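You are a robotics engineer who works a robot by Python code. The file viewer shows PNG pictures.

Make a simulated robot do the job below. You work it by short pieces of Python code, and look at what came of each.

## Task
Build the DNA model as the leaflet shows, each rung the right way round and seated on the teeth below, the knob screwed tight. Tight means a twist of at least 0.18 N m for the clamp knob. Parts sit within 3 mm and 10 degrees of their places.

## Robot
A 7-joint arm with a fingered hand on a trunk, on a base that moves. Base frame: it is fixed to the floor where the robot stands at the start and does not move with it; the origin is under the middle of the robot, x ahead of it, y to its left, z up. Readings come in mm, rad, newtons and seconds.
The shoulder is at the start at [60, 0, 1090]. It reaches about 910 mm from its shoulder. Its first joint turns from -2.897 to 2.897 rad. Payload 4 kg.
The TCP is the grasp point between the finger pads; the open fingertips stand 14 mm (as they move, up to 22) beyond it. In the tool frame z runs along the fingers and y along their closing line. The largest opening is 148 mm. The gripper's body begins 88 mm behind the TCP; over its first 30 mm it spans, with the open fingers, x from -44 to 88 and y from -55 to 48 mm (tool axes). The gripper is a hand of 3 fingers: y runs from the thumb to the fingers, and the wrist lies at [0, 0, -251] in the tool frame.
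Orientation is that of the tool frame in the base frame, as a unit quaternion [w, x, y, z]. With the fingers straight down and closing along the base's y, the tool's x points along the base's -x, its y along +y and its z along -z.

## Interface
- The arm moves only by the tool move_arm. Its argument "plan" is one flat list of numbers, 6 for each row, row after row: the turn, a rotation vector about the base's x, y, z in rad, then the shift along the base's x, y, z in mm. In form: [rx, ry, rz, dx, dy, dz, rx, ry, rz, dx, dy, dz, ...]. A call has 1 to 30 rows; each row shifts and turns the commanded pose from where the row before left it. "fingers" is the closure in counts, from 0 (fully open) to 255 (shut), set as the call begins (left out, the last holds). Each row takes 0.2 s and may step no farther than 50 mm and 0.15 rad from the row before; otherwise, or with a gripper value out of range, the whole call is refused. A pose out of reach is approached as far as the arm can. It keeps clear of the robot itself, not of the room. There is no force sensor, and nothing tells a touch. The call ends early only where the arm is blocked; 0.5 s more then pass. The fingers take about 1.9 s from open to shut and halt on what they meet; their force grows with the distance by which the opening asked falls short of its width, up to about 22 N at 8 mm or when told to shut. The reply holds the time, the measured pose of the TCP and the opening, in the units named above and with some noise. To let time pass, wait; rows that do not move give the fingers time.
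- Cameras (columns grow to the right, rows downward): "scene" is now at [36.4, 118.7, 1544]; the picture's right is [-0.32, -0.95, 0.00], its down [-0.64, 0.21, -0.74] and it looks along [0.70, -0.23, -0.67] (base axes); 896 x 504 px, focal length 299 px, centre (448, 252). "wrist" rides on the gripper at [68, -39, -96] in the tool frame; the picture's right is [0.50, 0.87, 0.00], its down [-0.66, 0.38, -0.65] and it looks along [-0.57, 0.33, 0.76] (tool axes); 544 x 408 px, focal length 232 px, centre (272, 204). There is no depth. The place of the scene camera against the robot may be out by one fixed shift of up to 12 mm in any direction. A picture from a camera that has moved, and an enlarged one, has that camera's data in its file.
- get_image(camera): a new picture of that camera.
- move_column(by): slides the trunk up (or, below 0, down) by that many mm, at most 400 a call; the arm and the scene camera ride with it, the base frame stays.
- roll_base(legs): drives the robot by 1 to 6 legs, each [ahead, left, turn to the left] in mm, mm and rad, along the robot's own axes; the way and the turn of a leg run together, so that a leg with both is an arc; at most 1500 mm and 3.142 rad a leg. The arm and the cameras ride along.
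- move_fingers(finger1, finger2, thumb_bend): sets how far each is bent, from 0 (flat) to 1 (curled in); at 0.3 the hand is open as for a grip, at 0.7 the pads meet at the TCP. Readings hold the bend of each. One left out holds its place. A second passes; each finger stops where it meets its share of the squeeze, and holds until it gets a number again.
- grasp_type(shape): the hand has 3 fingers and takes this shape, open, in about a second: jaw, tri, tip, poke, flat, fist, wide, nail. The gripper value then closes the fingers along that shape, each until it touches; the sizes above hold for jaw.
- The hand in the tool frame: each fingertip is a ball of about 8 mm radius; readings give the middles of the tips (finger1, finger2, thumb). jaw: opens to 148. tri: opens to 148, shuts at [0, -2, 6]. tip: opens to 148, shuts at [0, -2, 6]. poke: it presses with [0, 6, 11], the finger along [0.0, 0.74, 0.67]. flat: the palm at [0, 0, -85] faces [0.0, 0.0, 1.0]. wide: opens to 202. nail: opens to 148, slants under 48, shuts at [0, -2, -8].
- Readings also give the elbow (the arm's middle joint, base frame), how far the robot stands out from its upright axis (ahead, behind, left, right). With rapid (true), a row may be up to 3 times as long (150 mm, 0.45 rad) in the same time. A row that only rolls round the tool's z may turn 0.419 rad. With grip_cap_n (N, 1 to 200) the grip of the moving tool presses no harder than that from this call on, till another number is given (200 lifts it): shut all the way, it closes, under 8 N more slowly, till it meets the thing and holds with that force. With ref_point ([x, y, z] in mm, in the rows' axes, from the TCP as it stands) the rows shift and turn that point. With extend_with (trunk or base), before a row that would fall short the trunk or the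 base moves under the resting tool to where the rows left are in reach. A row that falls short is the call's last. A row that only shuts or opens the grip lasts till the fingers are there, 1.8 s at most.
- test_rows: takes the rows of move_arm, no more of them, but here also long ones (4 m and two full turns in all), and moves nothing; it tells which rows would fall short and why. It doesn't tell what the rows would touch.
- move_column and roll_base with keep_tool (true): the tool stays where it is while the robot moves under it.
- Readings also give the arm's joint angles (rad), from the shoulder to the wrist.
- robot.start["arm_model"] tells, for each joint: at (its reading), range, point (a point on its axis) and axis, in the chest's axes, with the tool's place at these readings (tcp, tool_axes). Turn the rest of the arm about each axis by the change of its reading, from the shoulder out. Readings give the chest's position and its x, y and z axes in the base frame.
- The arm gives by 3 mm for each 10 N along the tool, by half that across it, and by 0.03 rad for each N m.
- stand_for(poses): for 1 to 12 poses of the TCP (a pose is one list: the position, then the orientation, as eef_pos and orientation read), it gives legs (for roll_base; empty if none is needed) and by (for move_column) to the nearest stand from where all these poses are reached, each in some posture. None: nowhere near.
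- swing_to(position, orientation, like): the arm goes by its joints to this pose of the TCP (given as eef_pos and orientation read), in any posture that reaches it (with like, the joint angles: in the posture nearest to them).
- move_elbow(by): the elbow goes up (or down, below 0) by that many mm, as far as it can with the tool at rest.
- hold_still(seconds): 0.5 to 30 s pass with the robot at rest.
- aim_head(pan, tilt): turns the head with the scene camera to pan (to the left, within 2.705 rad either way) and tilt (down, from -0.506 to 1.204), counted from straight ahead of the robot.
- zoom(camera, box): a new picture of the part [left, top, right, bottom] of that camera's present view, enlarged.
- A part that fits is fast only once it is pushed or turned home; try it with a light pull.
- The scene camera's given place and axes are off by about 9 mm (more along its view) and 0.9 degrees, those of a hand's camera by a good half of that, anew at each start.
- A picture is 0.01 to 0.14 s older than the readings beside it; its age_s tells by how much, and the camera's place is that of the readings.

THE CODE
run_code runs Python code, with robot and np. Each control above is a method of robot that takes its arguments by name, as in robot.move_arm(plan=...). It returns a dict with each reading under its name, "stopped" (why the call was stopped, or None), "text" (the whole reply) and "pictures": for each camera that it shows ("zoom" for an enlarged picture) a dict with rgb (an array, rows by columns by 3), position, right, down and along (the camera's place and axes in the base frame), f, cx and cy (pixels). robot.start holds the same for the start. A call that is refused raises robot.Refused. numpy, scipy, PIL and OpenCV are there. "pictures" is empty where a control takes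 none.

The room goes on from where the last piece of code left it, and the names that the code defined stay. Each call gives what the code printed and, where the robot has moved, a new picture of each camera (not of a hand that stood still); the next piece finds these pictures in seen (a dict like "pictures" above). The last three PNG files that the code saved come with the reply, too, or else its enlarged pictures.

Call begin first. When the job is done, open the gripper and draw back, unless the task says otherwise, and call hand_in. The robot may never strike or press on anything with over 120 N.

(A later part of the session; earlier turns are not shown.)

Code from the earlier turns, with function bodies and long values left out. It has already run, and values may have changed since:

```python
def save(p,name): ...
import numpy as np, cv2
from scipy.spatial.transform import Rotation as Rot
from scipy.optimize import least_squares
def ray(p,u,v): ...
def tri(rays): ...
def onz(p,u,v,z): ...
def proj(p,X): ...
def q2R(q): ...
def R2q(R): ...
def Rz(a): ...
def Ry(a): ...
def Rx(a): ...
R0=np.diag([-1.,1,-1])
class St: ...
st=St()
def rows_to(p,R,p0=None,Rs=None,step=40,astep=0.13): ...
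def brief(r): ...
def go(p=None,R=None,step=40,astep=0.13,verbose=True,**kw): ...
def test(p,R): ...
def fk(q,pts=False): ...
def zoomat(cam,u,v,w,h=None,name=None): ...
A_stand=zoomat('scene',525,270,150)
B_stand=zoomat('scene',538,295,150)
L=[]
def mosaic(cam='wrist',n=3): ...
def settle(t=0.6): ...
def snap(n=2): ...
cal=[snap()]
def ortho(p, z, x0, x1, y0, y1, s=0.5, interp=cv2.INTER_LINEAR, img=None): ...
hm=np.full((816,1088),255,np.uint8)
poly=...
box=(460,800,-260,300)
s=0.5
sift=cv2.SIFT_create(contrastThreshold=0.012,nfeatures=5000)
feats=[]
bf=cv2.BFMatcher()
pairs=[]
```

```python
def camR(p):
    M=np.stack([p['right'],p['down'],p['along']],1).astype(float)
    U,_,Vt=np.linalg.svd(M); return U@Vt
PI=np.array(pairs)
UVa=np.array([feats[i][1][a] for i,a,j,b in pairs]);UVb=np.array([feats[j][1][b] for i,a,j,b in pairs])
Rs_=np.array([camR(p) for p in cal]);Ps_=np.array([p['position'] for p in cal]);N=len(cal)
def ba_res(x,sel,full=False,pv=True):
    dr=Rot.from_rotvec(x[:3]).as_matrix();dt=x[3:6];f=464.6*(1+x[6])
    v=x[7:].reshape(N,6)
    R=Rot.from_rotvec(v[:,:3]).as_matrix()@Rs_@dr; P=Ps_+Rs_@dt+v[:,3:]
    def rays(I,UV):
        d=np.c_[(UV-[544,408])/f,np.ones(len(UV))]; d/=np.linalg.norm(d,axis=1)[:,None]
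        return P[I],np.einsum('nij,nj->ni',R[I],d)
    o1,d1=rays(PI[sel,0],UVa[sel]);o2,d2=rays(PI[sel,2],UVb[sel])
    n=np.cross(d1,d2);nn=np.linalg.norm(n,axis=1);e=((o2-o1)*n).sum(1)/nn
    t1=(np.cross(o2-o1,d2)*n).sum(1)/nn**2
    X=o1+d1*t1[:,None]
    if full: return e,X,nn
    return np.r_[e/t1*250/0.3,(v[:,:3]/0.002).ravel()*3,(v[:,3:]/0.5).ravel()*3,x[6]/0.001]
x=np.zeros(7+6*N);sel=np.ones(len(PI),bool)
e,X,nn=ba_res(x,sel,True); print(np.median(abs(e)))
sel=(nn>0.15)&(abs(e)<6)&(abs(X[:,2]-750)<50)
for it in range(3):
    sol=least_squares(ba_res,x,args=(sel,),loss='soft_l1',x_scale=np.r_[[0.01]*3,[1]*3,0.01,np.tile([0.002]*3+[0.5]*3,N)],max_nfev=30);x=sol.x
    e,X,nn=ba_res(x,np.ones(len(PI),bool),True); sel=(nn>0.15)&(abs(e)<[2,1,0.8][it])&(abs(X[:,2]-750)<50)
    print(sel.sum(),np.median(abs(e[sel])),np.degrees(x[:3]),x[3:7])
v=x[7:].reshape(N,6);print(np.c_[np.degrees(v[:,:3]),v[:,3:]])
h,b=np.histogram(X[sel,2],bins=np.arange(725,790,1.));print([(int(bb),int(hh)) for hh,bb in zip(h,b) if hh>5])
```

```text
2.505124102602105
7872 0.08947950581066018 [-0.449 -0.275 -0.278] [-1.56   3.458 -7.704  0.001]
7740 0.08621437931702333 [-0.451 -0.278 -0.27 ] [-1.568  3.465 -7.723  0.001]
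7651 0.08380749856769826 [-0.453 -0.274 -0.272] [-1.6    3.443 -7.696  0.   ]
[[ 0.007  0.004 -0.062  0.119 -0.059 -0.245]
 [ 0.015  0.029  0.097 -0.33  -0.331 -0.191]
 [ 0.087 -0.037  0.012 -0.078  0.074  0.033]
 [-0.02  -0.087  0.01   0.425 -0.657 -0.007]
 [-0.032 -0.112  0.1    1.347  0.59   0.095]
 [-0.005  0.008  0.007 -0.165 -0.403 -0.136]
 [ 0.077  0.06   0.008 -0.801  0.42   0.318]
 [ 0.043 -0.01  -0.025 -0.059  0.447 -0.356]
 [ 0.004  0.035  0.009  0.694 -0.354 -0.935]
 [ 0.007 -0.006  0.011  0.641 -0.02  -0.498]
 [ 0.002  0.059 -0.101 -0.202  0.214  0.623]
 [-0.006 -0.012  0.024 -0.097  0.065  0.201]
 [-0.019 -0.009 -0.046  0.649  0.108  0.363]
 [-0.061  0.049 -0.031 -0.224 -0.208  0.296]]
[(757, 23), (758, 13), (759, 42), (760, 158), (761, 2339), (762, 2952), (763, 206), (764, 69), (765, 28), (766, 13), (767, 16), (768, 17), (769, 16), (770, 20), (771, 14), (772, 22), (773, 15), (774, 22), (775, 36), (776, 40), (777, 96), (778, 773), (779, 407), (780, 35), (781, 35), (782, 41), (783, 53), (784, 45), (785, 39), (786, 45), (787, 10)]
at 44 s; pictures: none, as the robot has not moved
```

```python
CAL=dict(dr=Rot.from_rotvec(x[:3]).as_matrix(),dt=x[3:6].copy())
def fix(p,v=None):
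    q=dict(p);R=camR(p);q['position']=np.array(p['position'])+R@CAL['dt'];R=R@CAL['dr']
    if v is not None: R=Rot.from_rotvec(v[:3]).as_matrix()@R; q['position']=q['position']+v[3:]
    q['right'],q['down'],q['along']=R[:,0],R[:,1],R[:,2];return q
calf=[fix(p,v[i]) for i,p in enumerate(cal)]
# nominal camera in tool frame
Rc=np.mean([p['R'].T@camR(p) for p in cal],0); tc=[p['R'].T@(p['position']-p['eef']) for p in cal]
print(Rc,np.array(tc)); print(np.array([p['position']-p['eef']-p['R']@np.mean(tc,0) for p in cal]))
def grip(c,n=1,**kw):
    r=robot.move_arm(plan=[0.0]*6*n,fingers=int(c),**kw); st.last=r; return r
FT=[]
for c in [0,60,120,150,170,190,210,230,255]:
    r=grip(c); r=settle(); p=mosaic('wrist',2); p['eef']=np.array(r['eef_pos']);p['R']=q2R(r['orientation']);p['tips']=np.array(r['fingertips']);p['c']=c
    FT.append(p); print(c,r['opening'],r['bend'],r['fingertips'])
```

```text
[[ 0.5   -0.655 -0.567]
 [ 0.866  0.378  0.327]
 [ 0.    -0.654  0.756]] [[ 69.2   -39.509 -95.579]
 [ 67.3   -38.506 -97.277]
 [ 67.6   -40.6   -96.6  ]
 [ 67.26  -37.781 -95.643]
 [ 69.095 -37.965 -95.648]
 [ 67.368 -39.092 -96.342]
 [ 68.959 -38.669 -94.697]
 [ 66.843 -40.189 -96.492]
 [ 67.837 -40.037 -96.448]
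 [ 67.202 -39.338 -96.659]
 [ 67.829 -37.903 -95.176]
 [ 66.827 -39.328 -96.088]
 [ 68.449 -40.685 -95.572]
 [ 67.398 -39.665 -95.57 ]]
[[-1.402 -0.275 -0.406]
 [ 0.498  0.725  1.294]
 [ 0.198 -1.367  0.615]
 [-0.646  1.409 -0.336]
 [-1.269 -1.296 -0.341]
 [-0.362  0.269  0.358]
 [-0.56  -0.73  -1.575]
 [ 0.006 -1.351  0.505]
 [-0.803  0.038  0.464]
 [-0.494 -0.353  0.672]
 [ 0.039 -1.331 -0.806]
 [-0.695 -0.687 -0.076]
 [-1.421 -0.373 -0.738]
 [ 0.403 -0.431 -0.413]]
0 148.1 [0.3, 0.3, 0.3] [[71.1, 40.8, 6.6], [-71.3, 41.5, 6.0], [-0.3, -81.7, 5.7]]
60 111.0 [0.39, 0.39, 0.4] [[56.1, 32.0, 5.7], [-56.0, 32.4, 5.6], [0.5, -64.4, 5.9]]
120 77.6 [0.49, 0.49, 0.49] [[40.9, 24.3, 6.1], [-40.8, 23.9, 5.6], [0.3, -46.9, 6.2]]
150 61.1 [0.54, 0.54, 0.53] [[33.3, 19.0, 6.3], [-33.7, 18.8, 6.5], [0.2, -38.0, 6.2]]
170 48.8 [0.57, 0.57, 0.57] [[27.8, 17.2, 5.8], [-28.2, 16.0, 6.1], [-0.2, -33.0, 6.1]]
190 37.8 [0.6, 0.6, 0.6] [[23.0, 13.0, 5.5], [-23.2, 13.9, 5.7], [-0.2, -26.9, 5.9]]
210 25.9 [0.63, 0.63, 0.63] [[18.1, 9.9, 6.1], [-16.8, 9.7, 6.3], [-0.3, -20.9, 6.0]]
230 14.6 [0.66, 0.66, 0.66] [[12.8, 8.4, 5.5], [-12.4, 7.4, 5.9], [0.3, -14.6, 6.2]]
255 0.1 [0.71, 0.71, 0.7] [[6.3, 3.1, 5.5], [-5.3, 3.2, 6.0], [-0.2, -6.2, 5.2]]
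at 59 s; pictures: scene, wrist, 209_zoom.png, 210_zoom.png, 211_zoom.png
```

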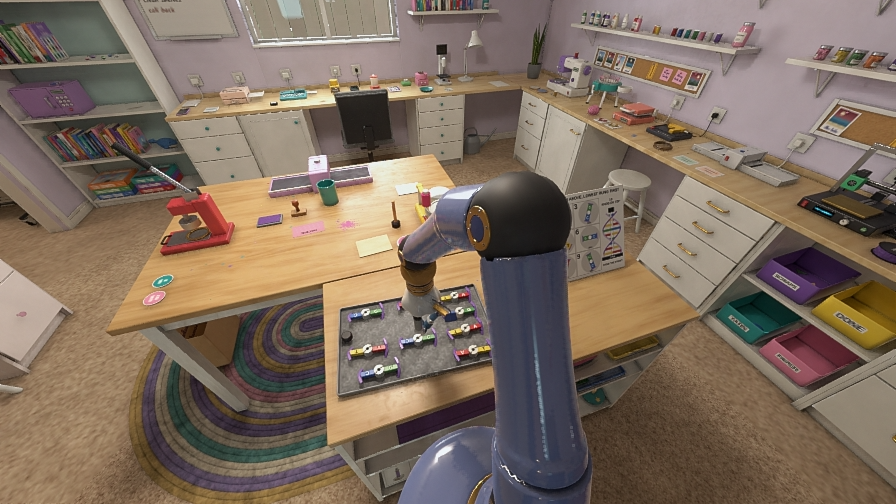

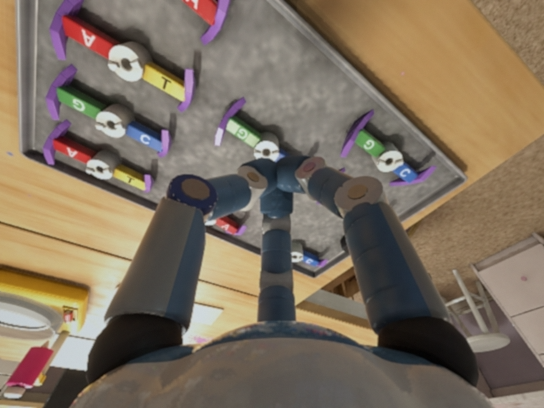

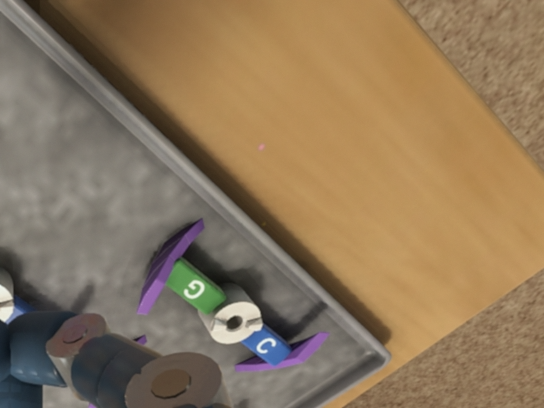

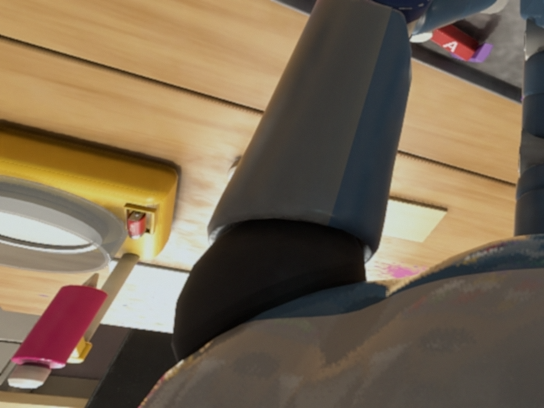

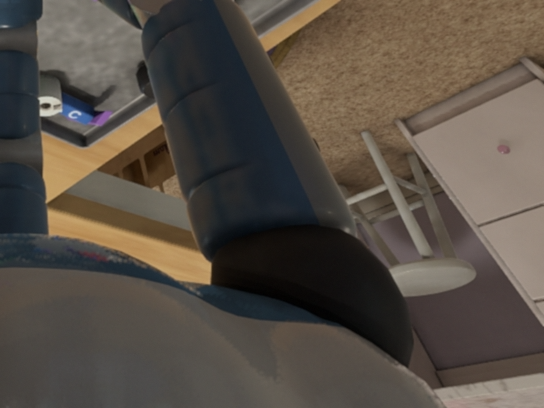

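```python
U,_,Vt=np.linalg.svd(Rc);RC=U@Vt; TC=np.array([67.9,-39.2,-96.0])
def toolpose(p):  # from raw camera data
    R=camR(p)@RC.T; return np.array(p['position'])-R@TC,R
for p in cal:
    P,R=toolpose(p); print(P-p['cmd'][0],np.degrees(Rot.from_matrix(R@p['cmd'][1].T).as_rotvec()))
def toolcam(p):
    q=dict(p);R=RC@CAL['dr'];q['position']=TC+RC@CAL['dt'];q['right'],q['down'],q['along']=R[:,0],R[:,1],R[:,2];return q
print(toolcam(p)['position'])
def ball(im,p,C,r,col=(255,0,0)):
    d=C-p['position'];D=np.linalg.norm(d);d/=D;a=np.cross(d,[0.3,0.1,1]);a/=np.linalg.norm(a);b=np.cross(d,a)
    t=np.linspace(0,2*np.pi,60)[:,None];P=C-d*r*r/D+(np.cos(t)*a+np.sin(t)*b)*r*np.sqrt(1-(r/D)**2)
    poly(im,p,P,col)
def poly(im,p,P,col=(255,0,0),closed=False,th=1):
    uv=proj(p,np.array(P,float))-0.5; cv2.polylines(im,[np.round(uv*16).astype(np.int32)],closed,col,th,cv2.LINE_AA,4)
outs=[]
for k in [0,2,4,6]:
    p=FT[k];im=p['rgb'].copy();q=toolcam(p)
    for C in p['tips']: ball(im,q,C,8)
    outs.append(im[140:600,140:960])
save({'rgb':np.vstack([np.hstack(outs[:2]),np.hstack(outs[2:])])},'a.png')
```

```text
[-1.622 -0.557  2.002] [-0.025 -0.016  0.072]
[ 0.059 -0.886  3.066] [-0.043  0.004 -0.096]
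[-0.17  -0.789  1.074] [-0.103  0.047 -0.014]
[-1.045 -0.755  1.199] [ 0.265  0.148 -0.081]
[-2.548 -0.883  0.841] [ 0.336  0.206 -0.08 ]
[-0.926  0.663  1.812] [ 0.091 -0.114  0.102]
[-0.219 -1.473  0.596] [-0.145 -0.006  0.267]
[-0.176 -1.243  1.522] [0.044 0.123 0.285]
[-1.14   0.012  2.134] [0.116 0.043 0.027]
[-2.126 -0.474  2.021] [ 0.205 -0.025  0.247]
[-0.546 -0.003  1.027] [-0.023  0.01   0.393]
[-0.264 -0.542  0.393] [-0.153 -0.116  0.027]
[-1.689  1.291  1.128] [-0.107 -0.044  0.333]
[0.507 0.904 1.215] [ 0.055 -0.317  0.178]
[  69.206  -41.798 -104.073]
at 59 s; pictures: a.png
```

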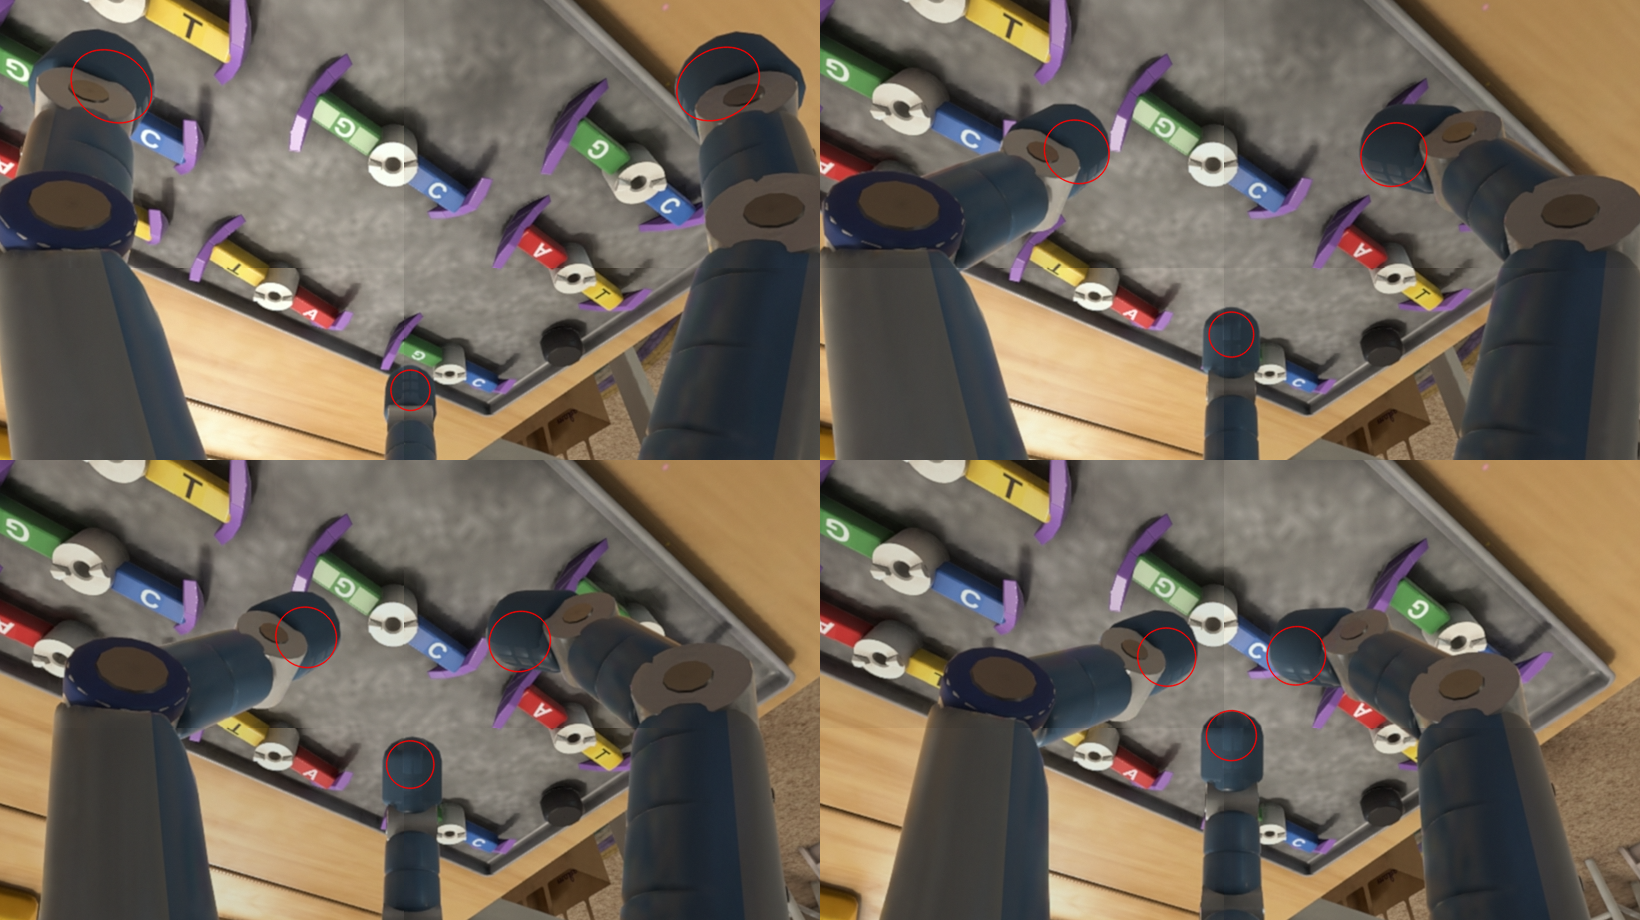

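```python
grip(0)
mid=onz(calf[0],275*2+2,139*2,786); print(mid)
close=[]
for P,yaw in [((mid[0],mid[1],830),0),((mid[0],mid[1],830),-60),((mid[0],mid[1],830),-150)]:
    go(P,Rz(yaw)@R0); p=snap(2); uv=proj(fix(p),mid-[0,0,10])/2
    z=zoomat('wrist',uv[0],uv[1],240); z2=zoomat('wrist',uv[0],uv[1],100)
    close.append((fix(p),fix(z),fix(z2)))
save({'rgb':np.vstack([np.hstack([c[1]['rgb'] for c in close]),np.hstack([c[2]['rgb'] for c in close])])},'a.png')
```

```text
[639.597  12.494 786.   ]
err [0.203 1.906 0.5  ] ang [0.    0.115 0.229] j [0.112, 0.721, 0.267, 1.822, -0.297, 0.641, -1.243] open 147.5 chest z 1089.3
err [-0.497  0.806  0.5  ] ang [-0.157 -0.042  0.254] j [-0.084, 0.695, 0.016, 1.831, -0.019, 0.614, -0.415] open 147.5 chest z 1089.2
err [-0.497  0.806  0.3  ] ang [0.192 0.17  0.128] j [-0.37, 0.73, -0.358, 1.827, 0.396, 0.656, 0.824] open 147.5 chest z 1089.2
at 68 s; pictures: scene, wrist, a.png
```

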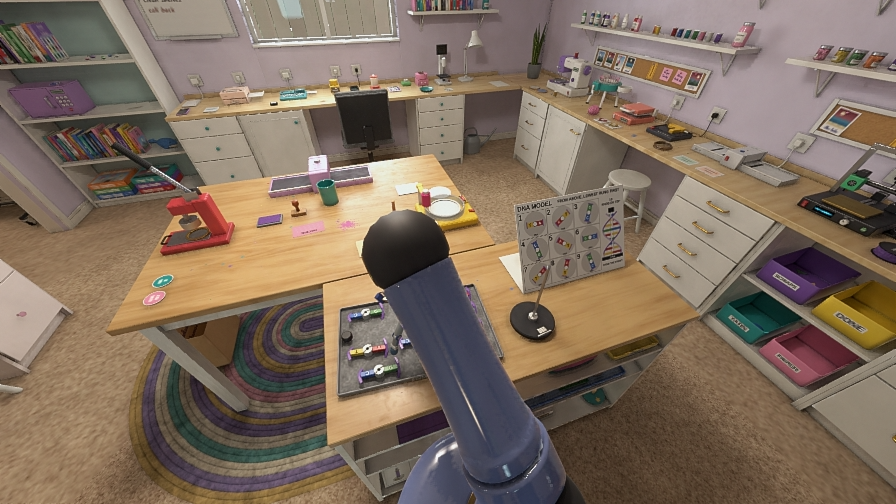

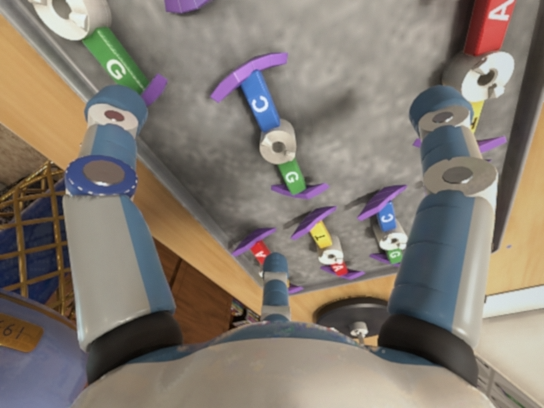

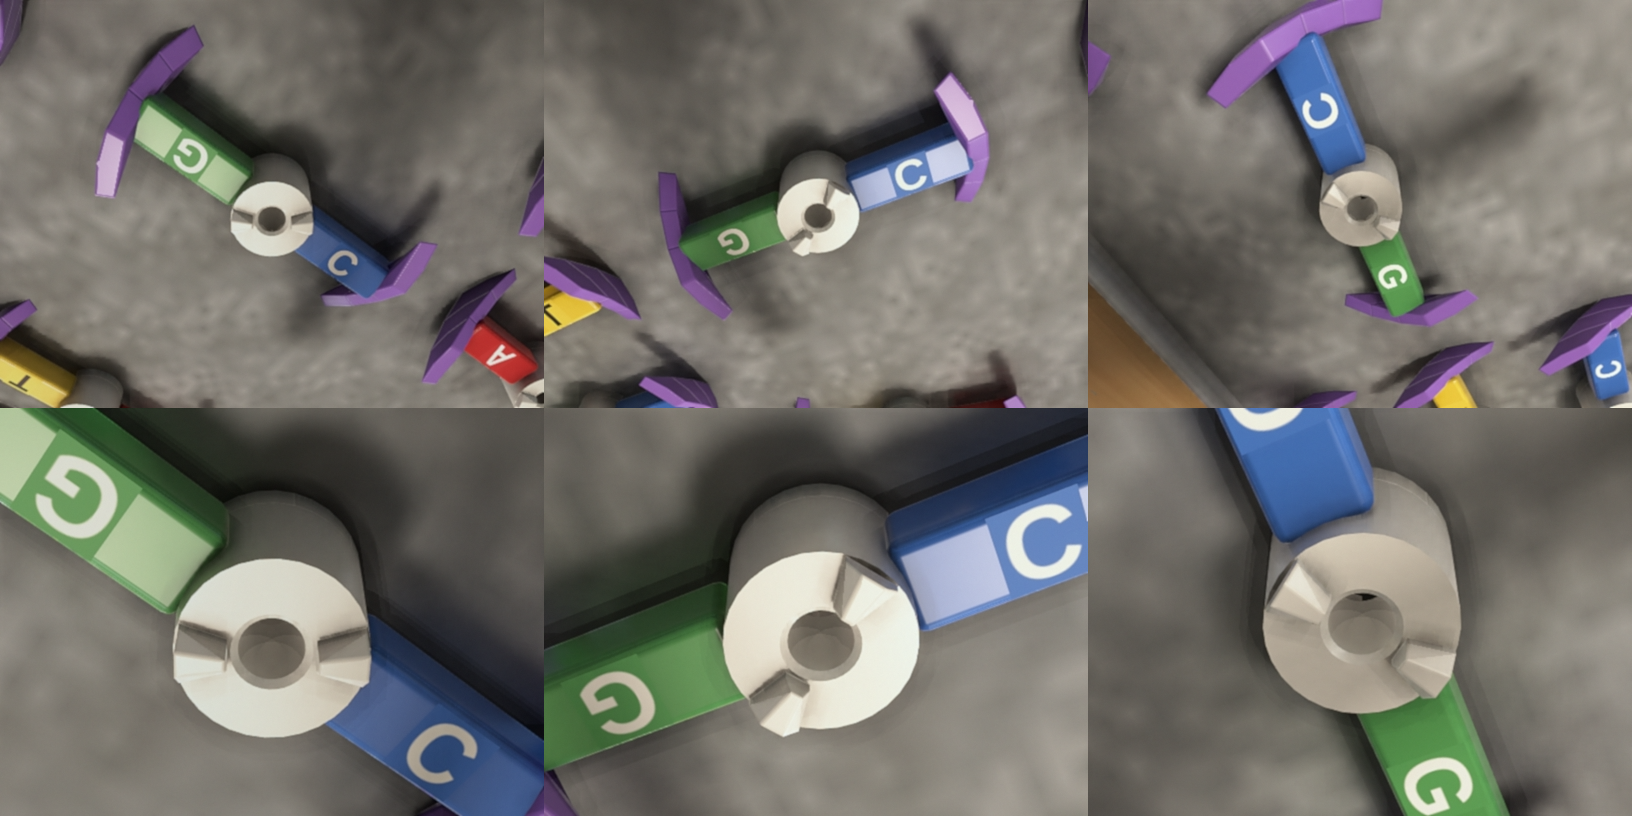

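```python
Z2=[c[2] for c in close];Z1=[c[1] for c in close]
H,e=tri([ray(Z2[0],272,242),ray(Z2[1],277,236),ray(Z2[2],274,217)]);print(H,e)
def circ(C,r,n=60):
    t=np.linspace(0,2*np.pi,n); return np.array(C)+np.c_[np.cos(t),np.sin(t),0*t]*r
for (u,v_) in [(174,242),(371,242),(231,242),(312,242),(238,242),(305,242)]:
    print(np.linalg.norm(onz(Z2[0],u,v_,H[2])-H))
o=[ortho(z,779,H[0]-40,H[0]+40,H[1]-70,H[1]+70,s=0.15) for z in Z1]
save({'rgb':np.vstack(o)},'a.png')
outs=[]
for z in Z2:
    im=z['rgb'].copy()
    poly(im,z,circ(H,13));poly(im,z,circ(H,5.3));poly(im,z,circ([H[0],H[1],762],13),(0,255,0))
    outs.append(im)
save({'rgb':np.hstack(outs)},'b.png')
```

```text
[640.796  13.265 783.259] [0.34, 0.7, 0.72]
13.074697010489428
12.928461229265142
5.55348820998644
5.158625288351943
4.631749347700022
4.238225383293266
at 68 s; pictures: a.png, b.png
```

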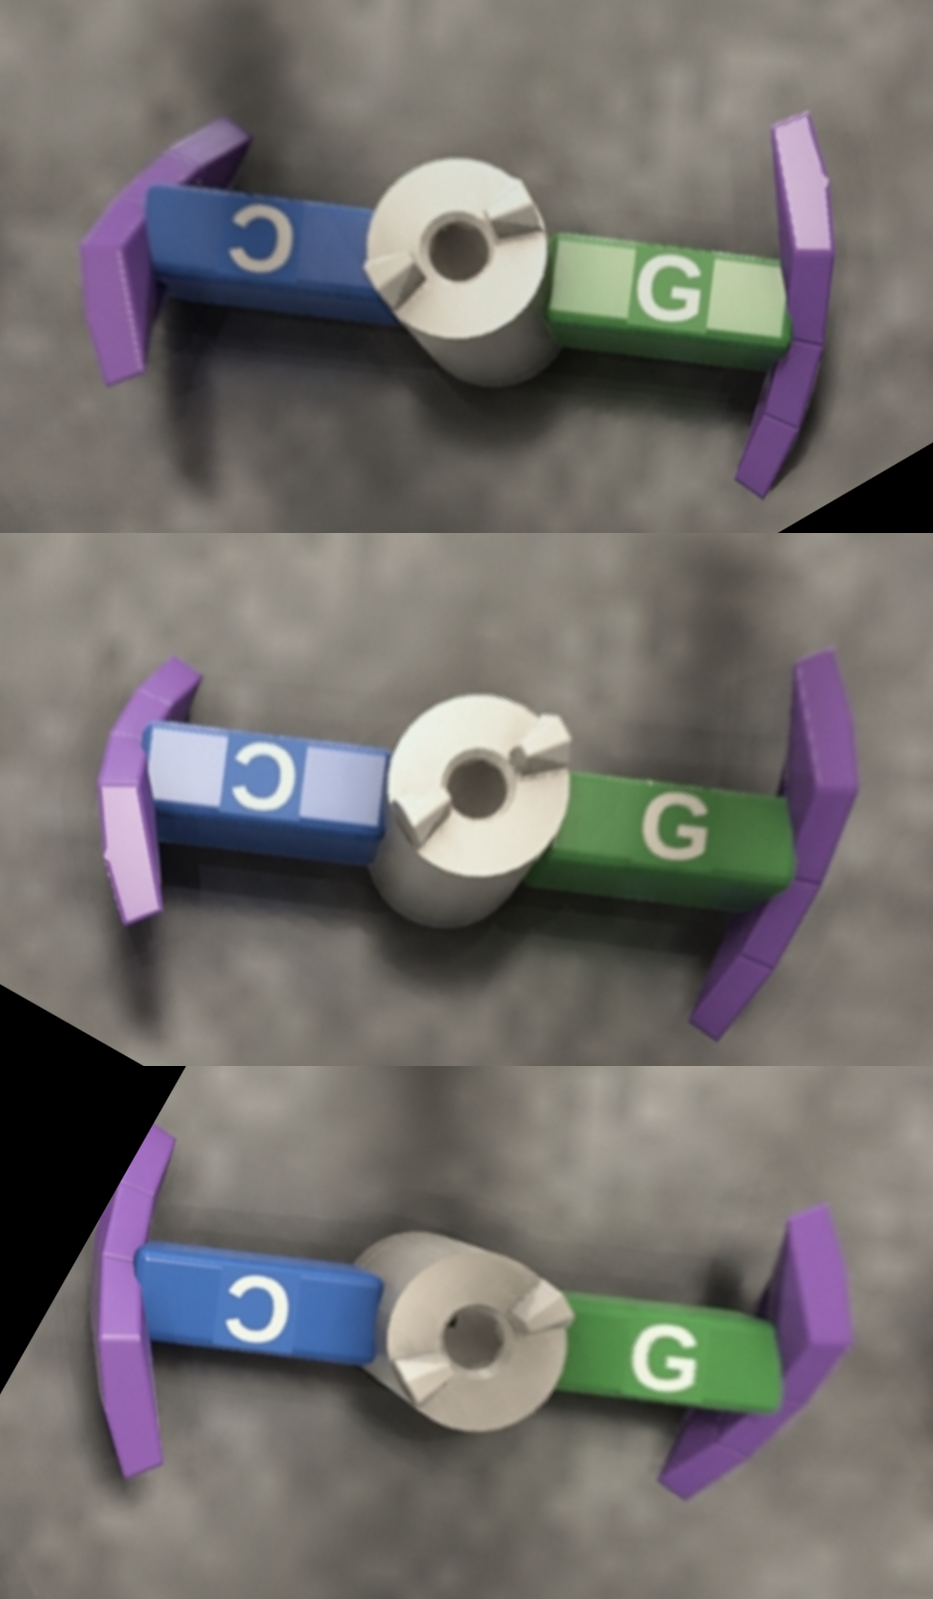

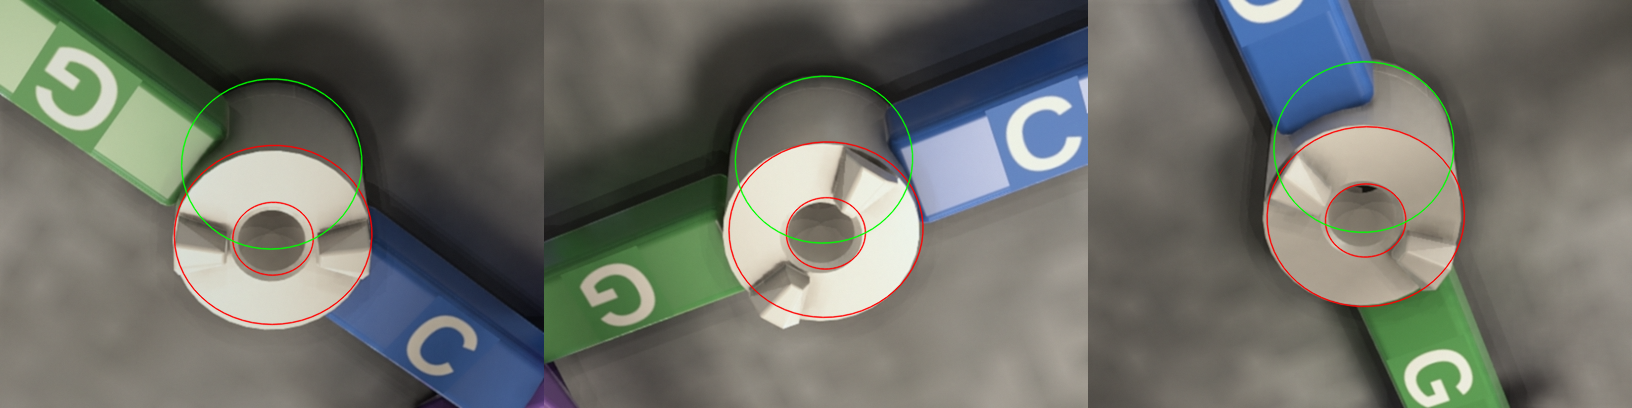

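```python
print(tri([ray(A_stand,505,45),ray(B_stand,513,77)]))
print(tri([ray(A_stand,432,343),ray(B_stand,421,378)]))
print(tri([ray(A_stand,386,240),ray(B_stand,363,246)]))
S2=seen['scene']
print(onz(S2,524,292,760),onz(S2,626,268,760))
o,d=ray(S2,515,205); 
for z in (950,1000,1050): print(onz(S2,515,205,z),onz(S2,624,185,z))
```

```text
(array([ 594.346, -332.646,  996.129]), [0.14, 0.14])
(array([ 586.569, -328.097,  788.286]), [0.5, 0.5])
(array([ 695.083, -361.995,  754.918]), [0.26, 0.26])
[ 699.202 -365.065  760.   ] [ 681.753 -777.669  760.   ]
[ 934.881 -423.631  950.   ] [ 925.385 -894.917  950.   ]
[ 869.437 -380.523 1000.   ] [ 860.739 -812.138 1000.   ]
[ 803.992 -337.414 1050.   ] [ 796.094 -729.359 1050.   ]
at 68 s; pictures: none, as the robot has not moved
```

```python
go([600,0,950],Rz(-60)@R0)
go([520,-150,1060],Rz(-60)@R0)
SV=[]
go([500,-250,1060],Rz(-60)@R0); SV.append(snap(2)); save(SV[-1],'a.png')
```

```text
err [-0.9  1.1  1.1] ang [ 0.084 -0.313 -0.001] j [-0.145, 0.367, -0.084, 1.941, 0.044, 0.831, -0.487] open 147.5 chest z 1089.0
err [ 1.  -2.   0.8] ang [ 0.099 -0.057  0.155] j [0.12, 0.056, -0.232, 1.979, 0.016, 1.107, -0.883] open 147.5 chest z 1089.0
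err [0.6 1.2 3.5] ang [0.057 0.099 0.155] j [0.286, 0.14, -0.346, 1.881, 0.054, 1.131, -1.175] open 147.5 chest z 1089.0
at 75 s; pictures: scene, wrist, a.png
```

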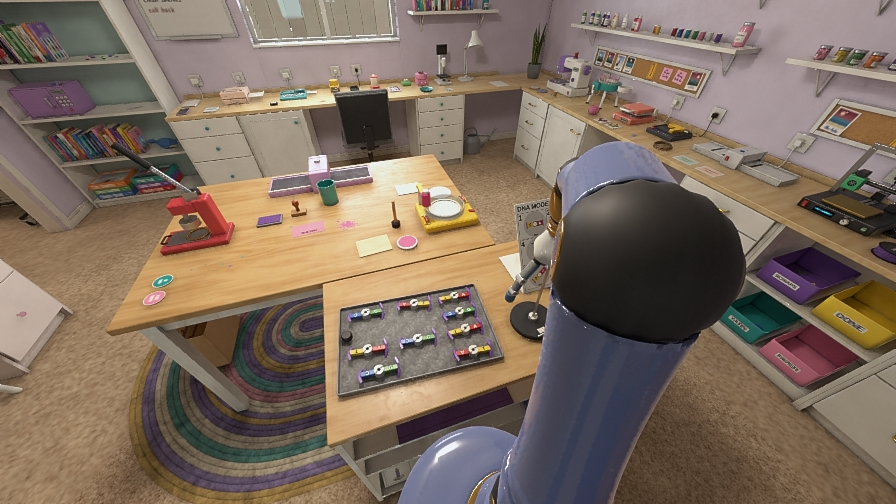

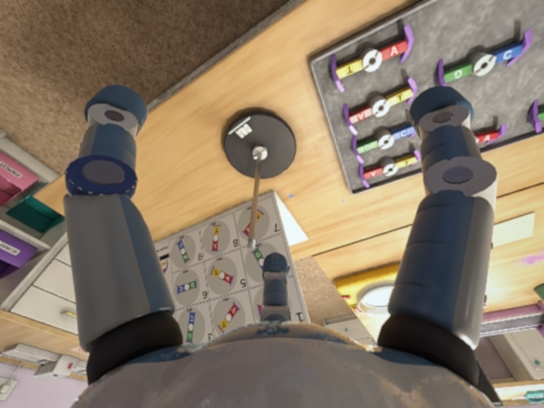

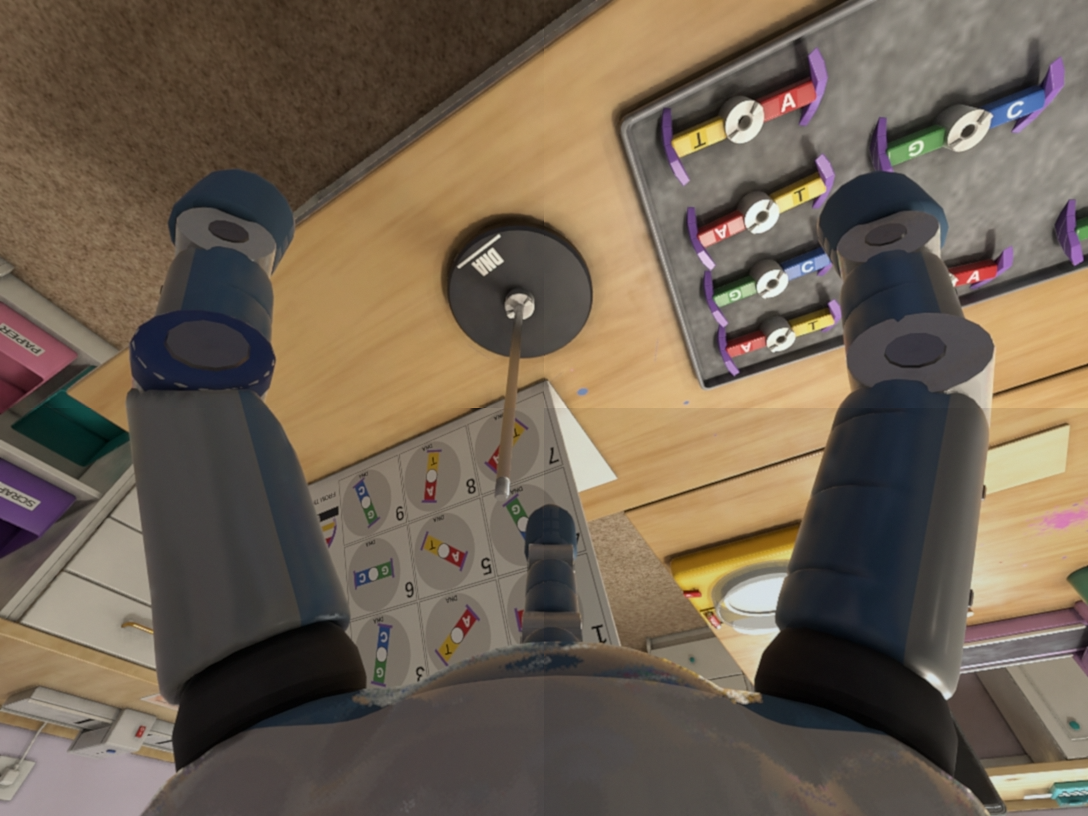

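```python
def zoompt(X,w,name=None,cam='wrist'):
    p=robot.get_image(camera=cam)['pictures'][cam]
    if cam=='wrist': p=fix(p)
    uv=proj(p,X); z=zoomat(cam,uv[0],uv[1],w,name=name)
    return fix(z) if cam=='wrist' else z
top0=np.array([592,-331,996.]);hub0=np.array([590,-330,788.])
ZT=[zoompt(top0,90)];ZB=[zoompt(hub0,90)]
for P,yaw in [((520,-380,1060),0),((560,-320,1050),-30)]:
    go(P,Rz(yaw)@R0); SV.append(snap(2)); ZT.append(zoompt(top0,90));ZB.append(zoompt(hub0,90))
save({'rgb':np.vstack([np.hstack([z['rgb'] for z in ZT]),np.hstack([z['rgb'] for z in ZB])])},'a.png')
save(SV[1],'b.png');save(SV[2],'c.png')
```

```text
err [ 0.1  0.3 -0.6] ang [ 0.115 -0.115 -0.115] j [0.623, 0.424, -0.246, 1.489, 0.112, 1.243, -2.454] open 147.5 chest z 1089.0
err [-2.4  0.2  0.8] ang [ 0.051 -0.251 -0.018] j [0.428, 0.403, -0.302, 1.557, 0.129, 1.199, -1.801] open 147.5 chest z 1089.0
at 80 s; pictures: scene, wrist, a.png, b.png, c.png
```

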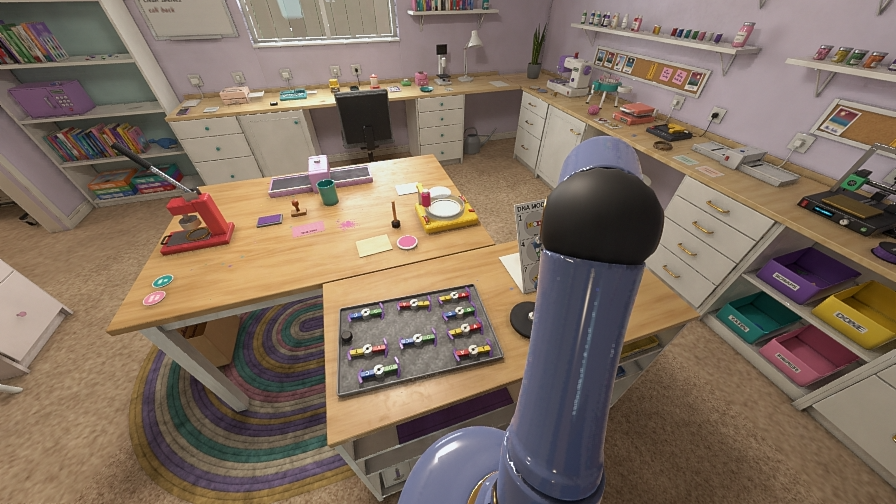

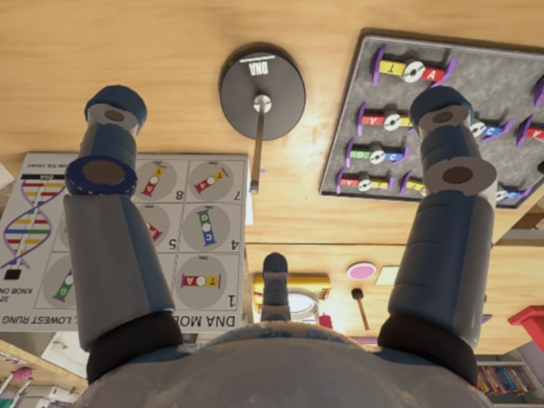

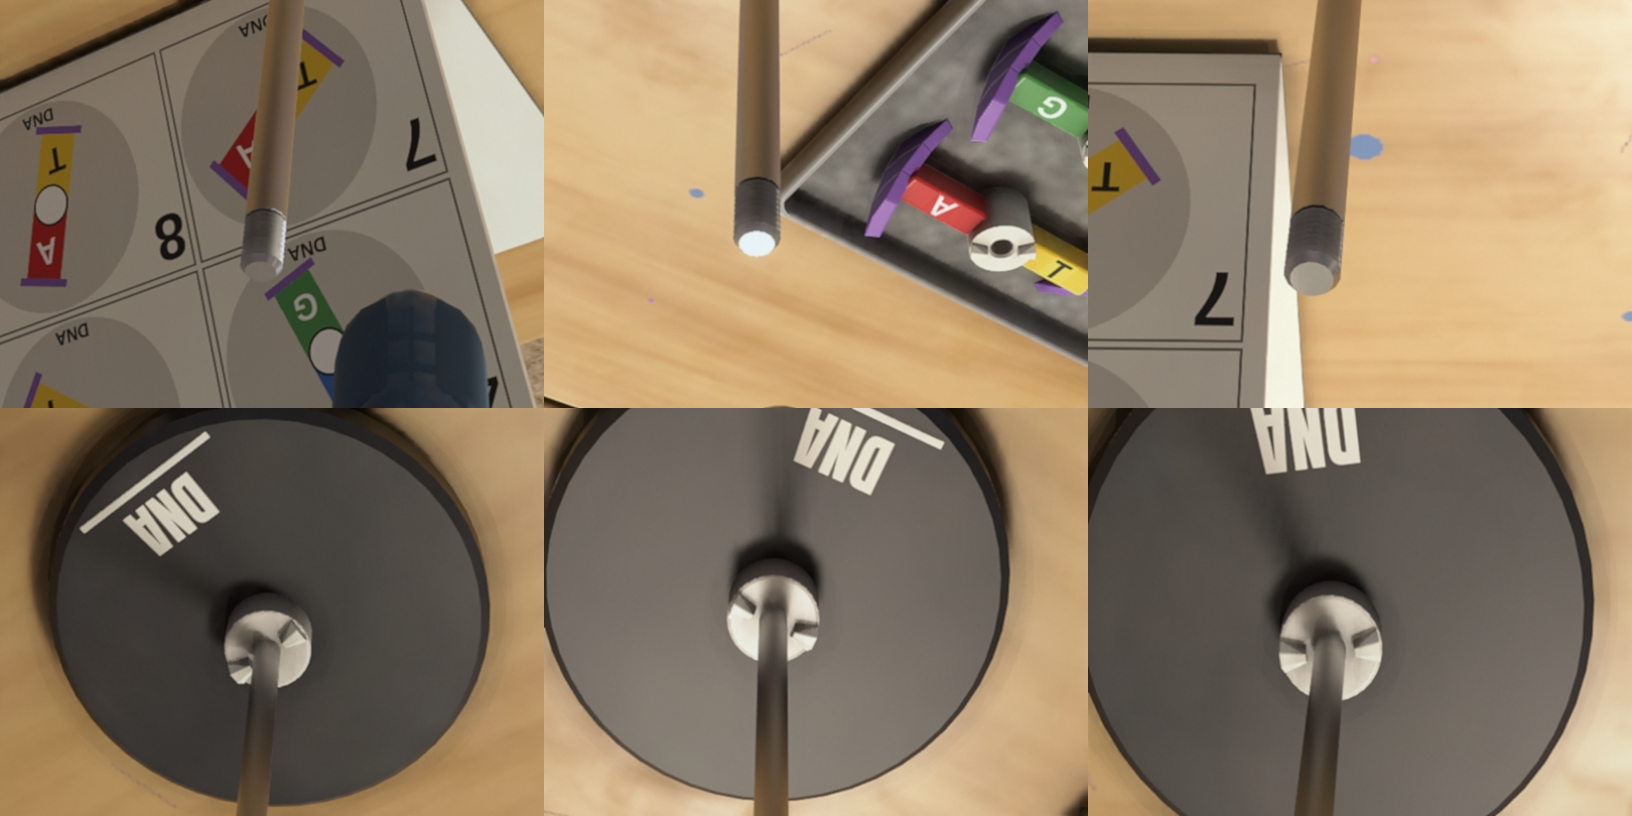

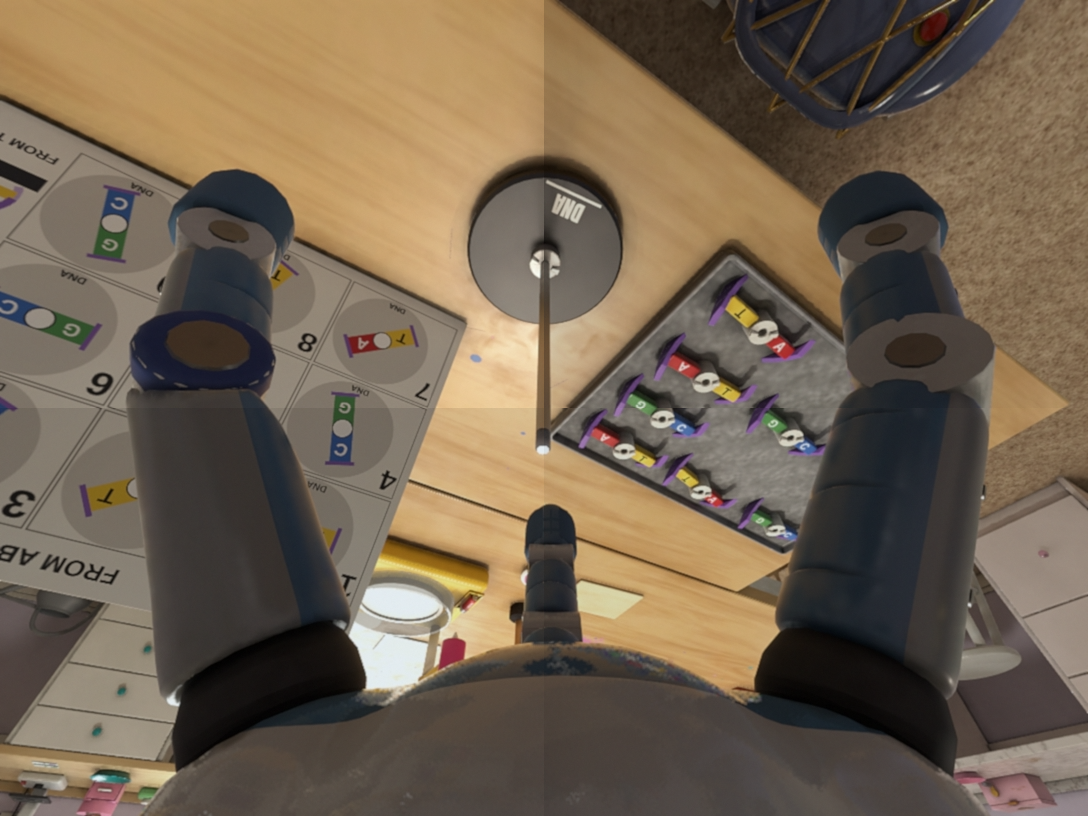

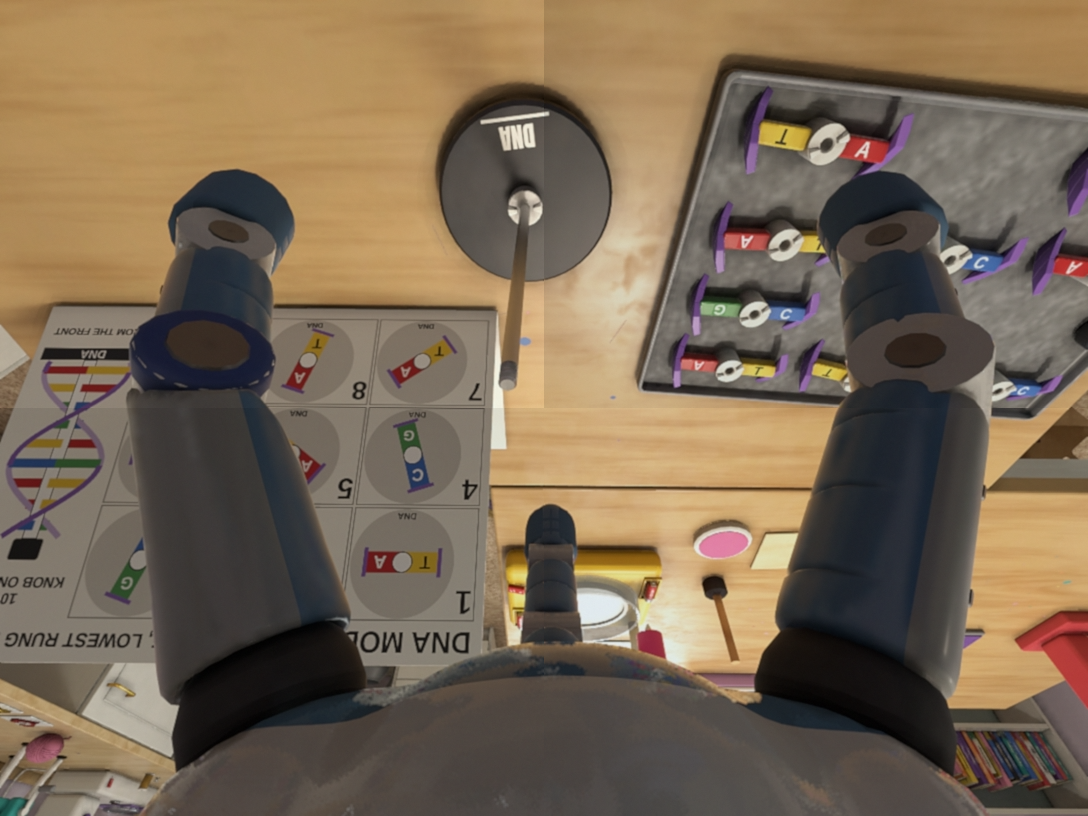

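```python
TOP,e=tri([ray(ZT[0],260.5,270),ray(ZT[1],213,243),ray(ZT[2],224,278)]);print('top',TOP,e)
HB,e=tri([ray(ZB[0],268,239),ray(ZB[1],229,209),ray(ZB[2],242.5,239)]);print('hub',HB,e)
print('thread bottom',tri([ray(ZT[0],265,218),ray(ZT[1],213.5,191),ray(ZT[2],229,221)]))
for z,w in zip(ZT,(42,46,55)): print('rod dia',w/z['f']*((TOP-z['position'])@z['along']))
F=[fix(p) for p in SV]
a,e=tri([ray(F[0],458,267),ray(F[1],546,181),ray(F[2],481,122)]);print(a,e)
b,e=tri([ray(F[0],500,236),ray(F[1],601,207),ray(F[2],549,114)]);print(b,e)
print('label right dir',np.degrees(np.arctan2(*(a-b)[1::-1])))
print('leaf BL',tri([ray(F[0],548,381),ray(F[1],466,319),ray(F[2],497,309)]))
o=[ortho(z,HB[2]+2,HB[0]-30,HB[0]+30,HB[1]-30,HB[1]+30,s=0.12) for z in ZB]
save({'rgb':np.hstack(o)},'a.png')
# leaflet plane via text corner '1'
print('leaf 1',tri([ray(F[0],598,635),ray(F[1],347,585),ray(F[2],464,602)]))
print('leaf rung4',tri([ray(F[1],342,429),ray(F[2],413,455)]))
```

```text
top [ 599.713 -337.986 1002.706] [0.43, 0.48, 0.35]
hub [ 599.996 -338.247  783.652] [0.98, 0.94, 0.55]
thread bottom (array([ 599.463, -338.033,  990.303]), [0.54, 0.35, 0.44])
rod dia 7.796184459062702
rod dia 7.700821397573163
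rod dia 7.6127421617257385
[ 544.847 -368.945  772.905] [1.02, 0.95, 0.8]
[ 539.503 -320.703  774.767] [1.28, 1.27, 0.83]
label right dir -83.67889033813755
leaf BL (array([ 706.565, -370.369,  751.749]), [3.94, 3.5, 1.53])
leaf 1 (array([ 827.627, -384.876,  984.943]), [0.69, 1.05, 1.3])
leaf rung4 (array([ 776.101, -436.184,  880.109]), [0.1, 0.1])
at 80 s; pictures: a.png
```

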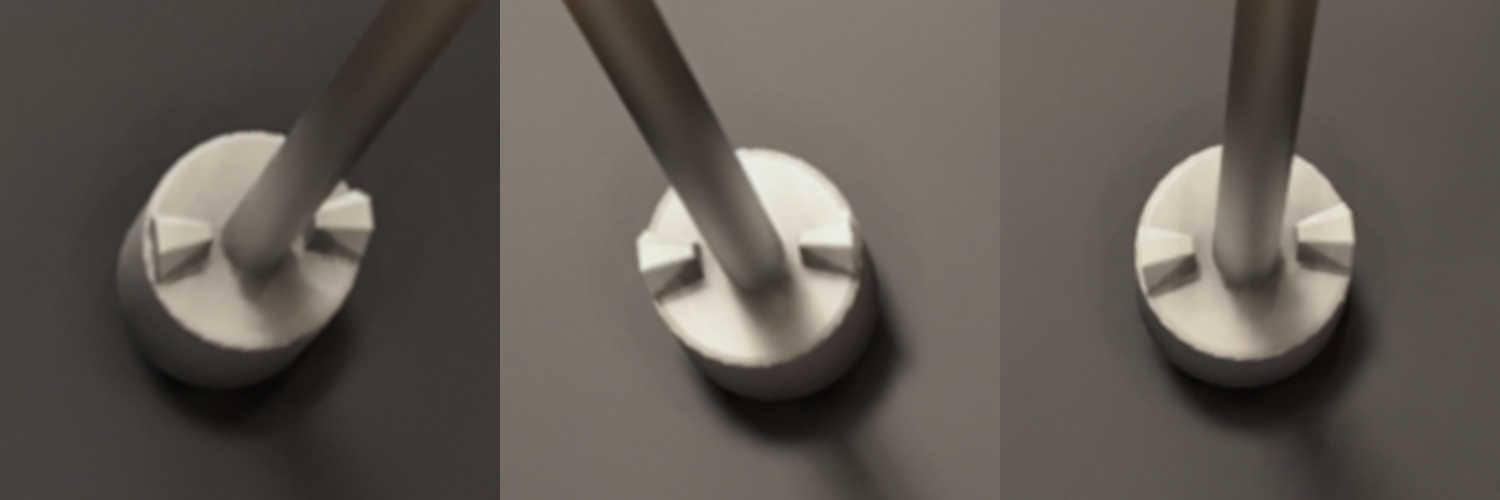

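```python
ROD=np.array([599.8,-338.1]); ROD_TOP=1002.7; PHI0=-83.7
go([520,-150,1060],Rz(-30)@R0)
cam=np.array(seen['scene']['position']); print(cam)
Pn=np.array([480,170,1150.])
d=Pn+np.array([0,-60,0])-cam; d/=np.linalg.norm(d)
zt=np.array([0,1,0.]); zt-=d*(zt@d); zt/=np.linalg.norm(zt)
xt=d; yt=np.cross(zt,xt); Rn=np.stack([xt,yt,zt],1); print(Rn, np.degrees(Rot.from_matrix(Rn@st.R.T).as_rotvec()))
print(test(Pn,Rn))
xt=-d; yt=np.cross(zt,xt); Rn2=np.stack([xt,yt,zt],1); print(Rn2,np.degrees(Rot.from_matrix(Rn2@st.R.T).as_rotvec()))
print(test(Pn,Rn2))
```

```text
err [1.9 1.1 1.1] ang [-0.14  -0.081  0.204] j [0.15, 0.054, -0.187, 1.981, 0.007, 1.107, -1.389] open 147.5 chest z 1089.0
[ 157.3   88.3 1543.7]
[[ 0.633 -0.773 -0.027]
 [ 0.043 -0.     0.999]
 [-0.773 -0.634  0.033]] [  23.209 -118.394  115.122]
would fall short: row 3, 4, 5, 6 (row 3: joint 4 at its end (1 is at the shoulder); short by 20.0 mm and 0.175 rad; another posture of the arm reaches the last pose; with extend_with the robot looks for a place from which the rows are in reach)
fingertips at the last pose, as now bent (base frame): [[493.0, 180.0, 1070.0], [403.0, 174.0, 1179.0], [543.0, 177.0, 1203.0]]
[[-0.633  0.773 -0.027]
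 [-0.043  0.     0.999]
 [ 0.773  0.634  0.033]] [ 90.51   17.743 -14.796]
every row is in reach
fingertips at the last pose, as now bent (base frame): [[466.0, 175.0, 1232.0], [556.0, 180.0, 1123.0], [416.0, 178.0, 1099.0]]
at 81 s; pictures: scene, wrist
```

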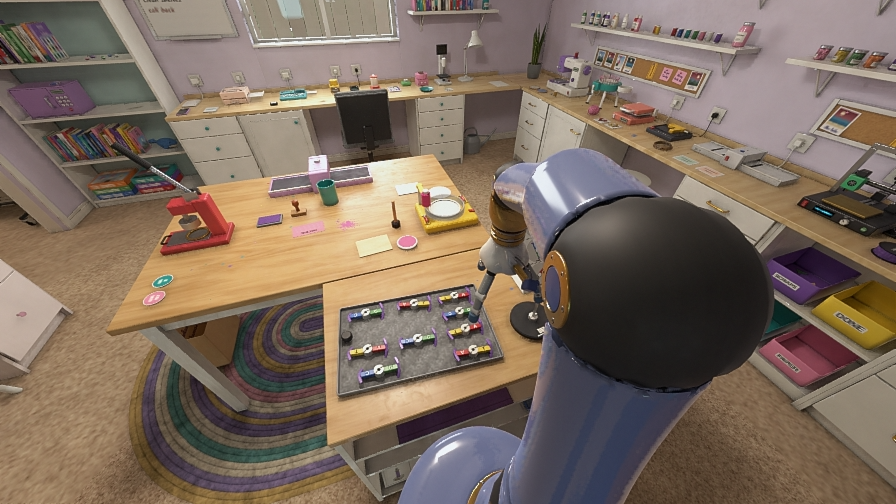

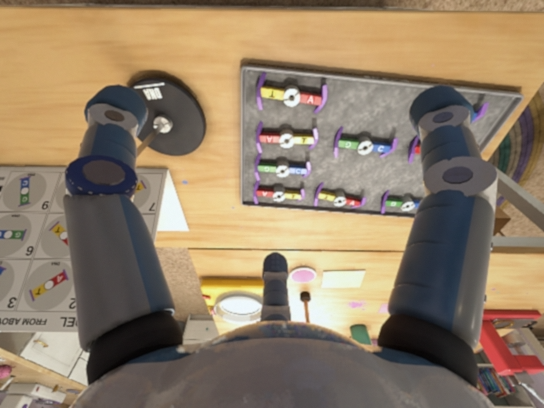

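```python
go([520,0,1100],Rz(-30)@R0)
print(test(Pn,Rn2))
r=go(Pn,Rn2,fingers=205); r=settle(); print(r['text'])
zs=zoompt(Pn-Rn2[:,2]*80,240,cam='scene',name='a.png')
```

```text
err [ 1.2  0.6 -0.5] ang [-0.221  0.059 -0.018] j [-0.063, -0.037, 0.031, 1.958, -0.003, 1.22, -0.953] open 147.5 chest z 1089.0
every row is in reach
fingertips at the last pose, as now bent (base frame): [[466.0, 175.0, 1232.0], [556.0, 180.0, 1123.0], [416.0, 178.0, 1099.0]]
err [1.  2.6 1.4] ang [-0.111 -0.106  0.12 ] j [0.099, 0.253, -0.059, 2.374, 1.433, 1.702, -1.752] open 29.4 chest z 1089.0
t: 85.8
eef_pos: [481.2, 172.5, 1151.2]
orientation: [-0.314, 0.289, 0.634, 0.645]
opening: 28.7
shape: jaw
bend: [0.62, 0.62, 0.62]
fingertips: [[18.7, 11.0, 6.3], [-19.1, 11.0, 6.2], [0.5, -23.0, 6.3]]
joint angles: [0.099, 0.253, -0.061, 2.372, 1.431, 1.7, -1.752]
elbow: [300.8, -39.4, 1404.6]
trunk travel left (down, up): [-525.0, 65.0]
robot x, y, heading: [121.7, -30.7, -0.004]
stands out: [424.0, 323.0, 316.0, 294.0]
chest position: [121.9, -29.4, 1089.0]
chest axes: [[1.0, 0.0, 0.0], [0.0, 1.0, -0.0001], [0.0, 0.0001, 1.0]]
head pan, tilt: [-0.323, 0.74]
at 86 s; pictures: scene, wrist, a.png
```

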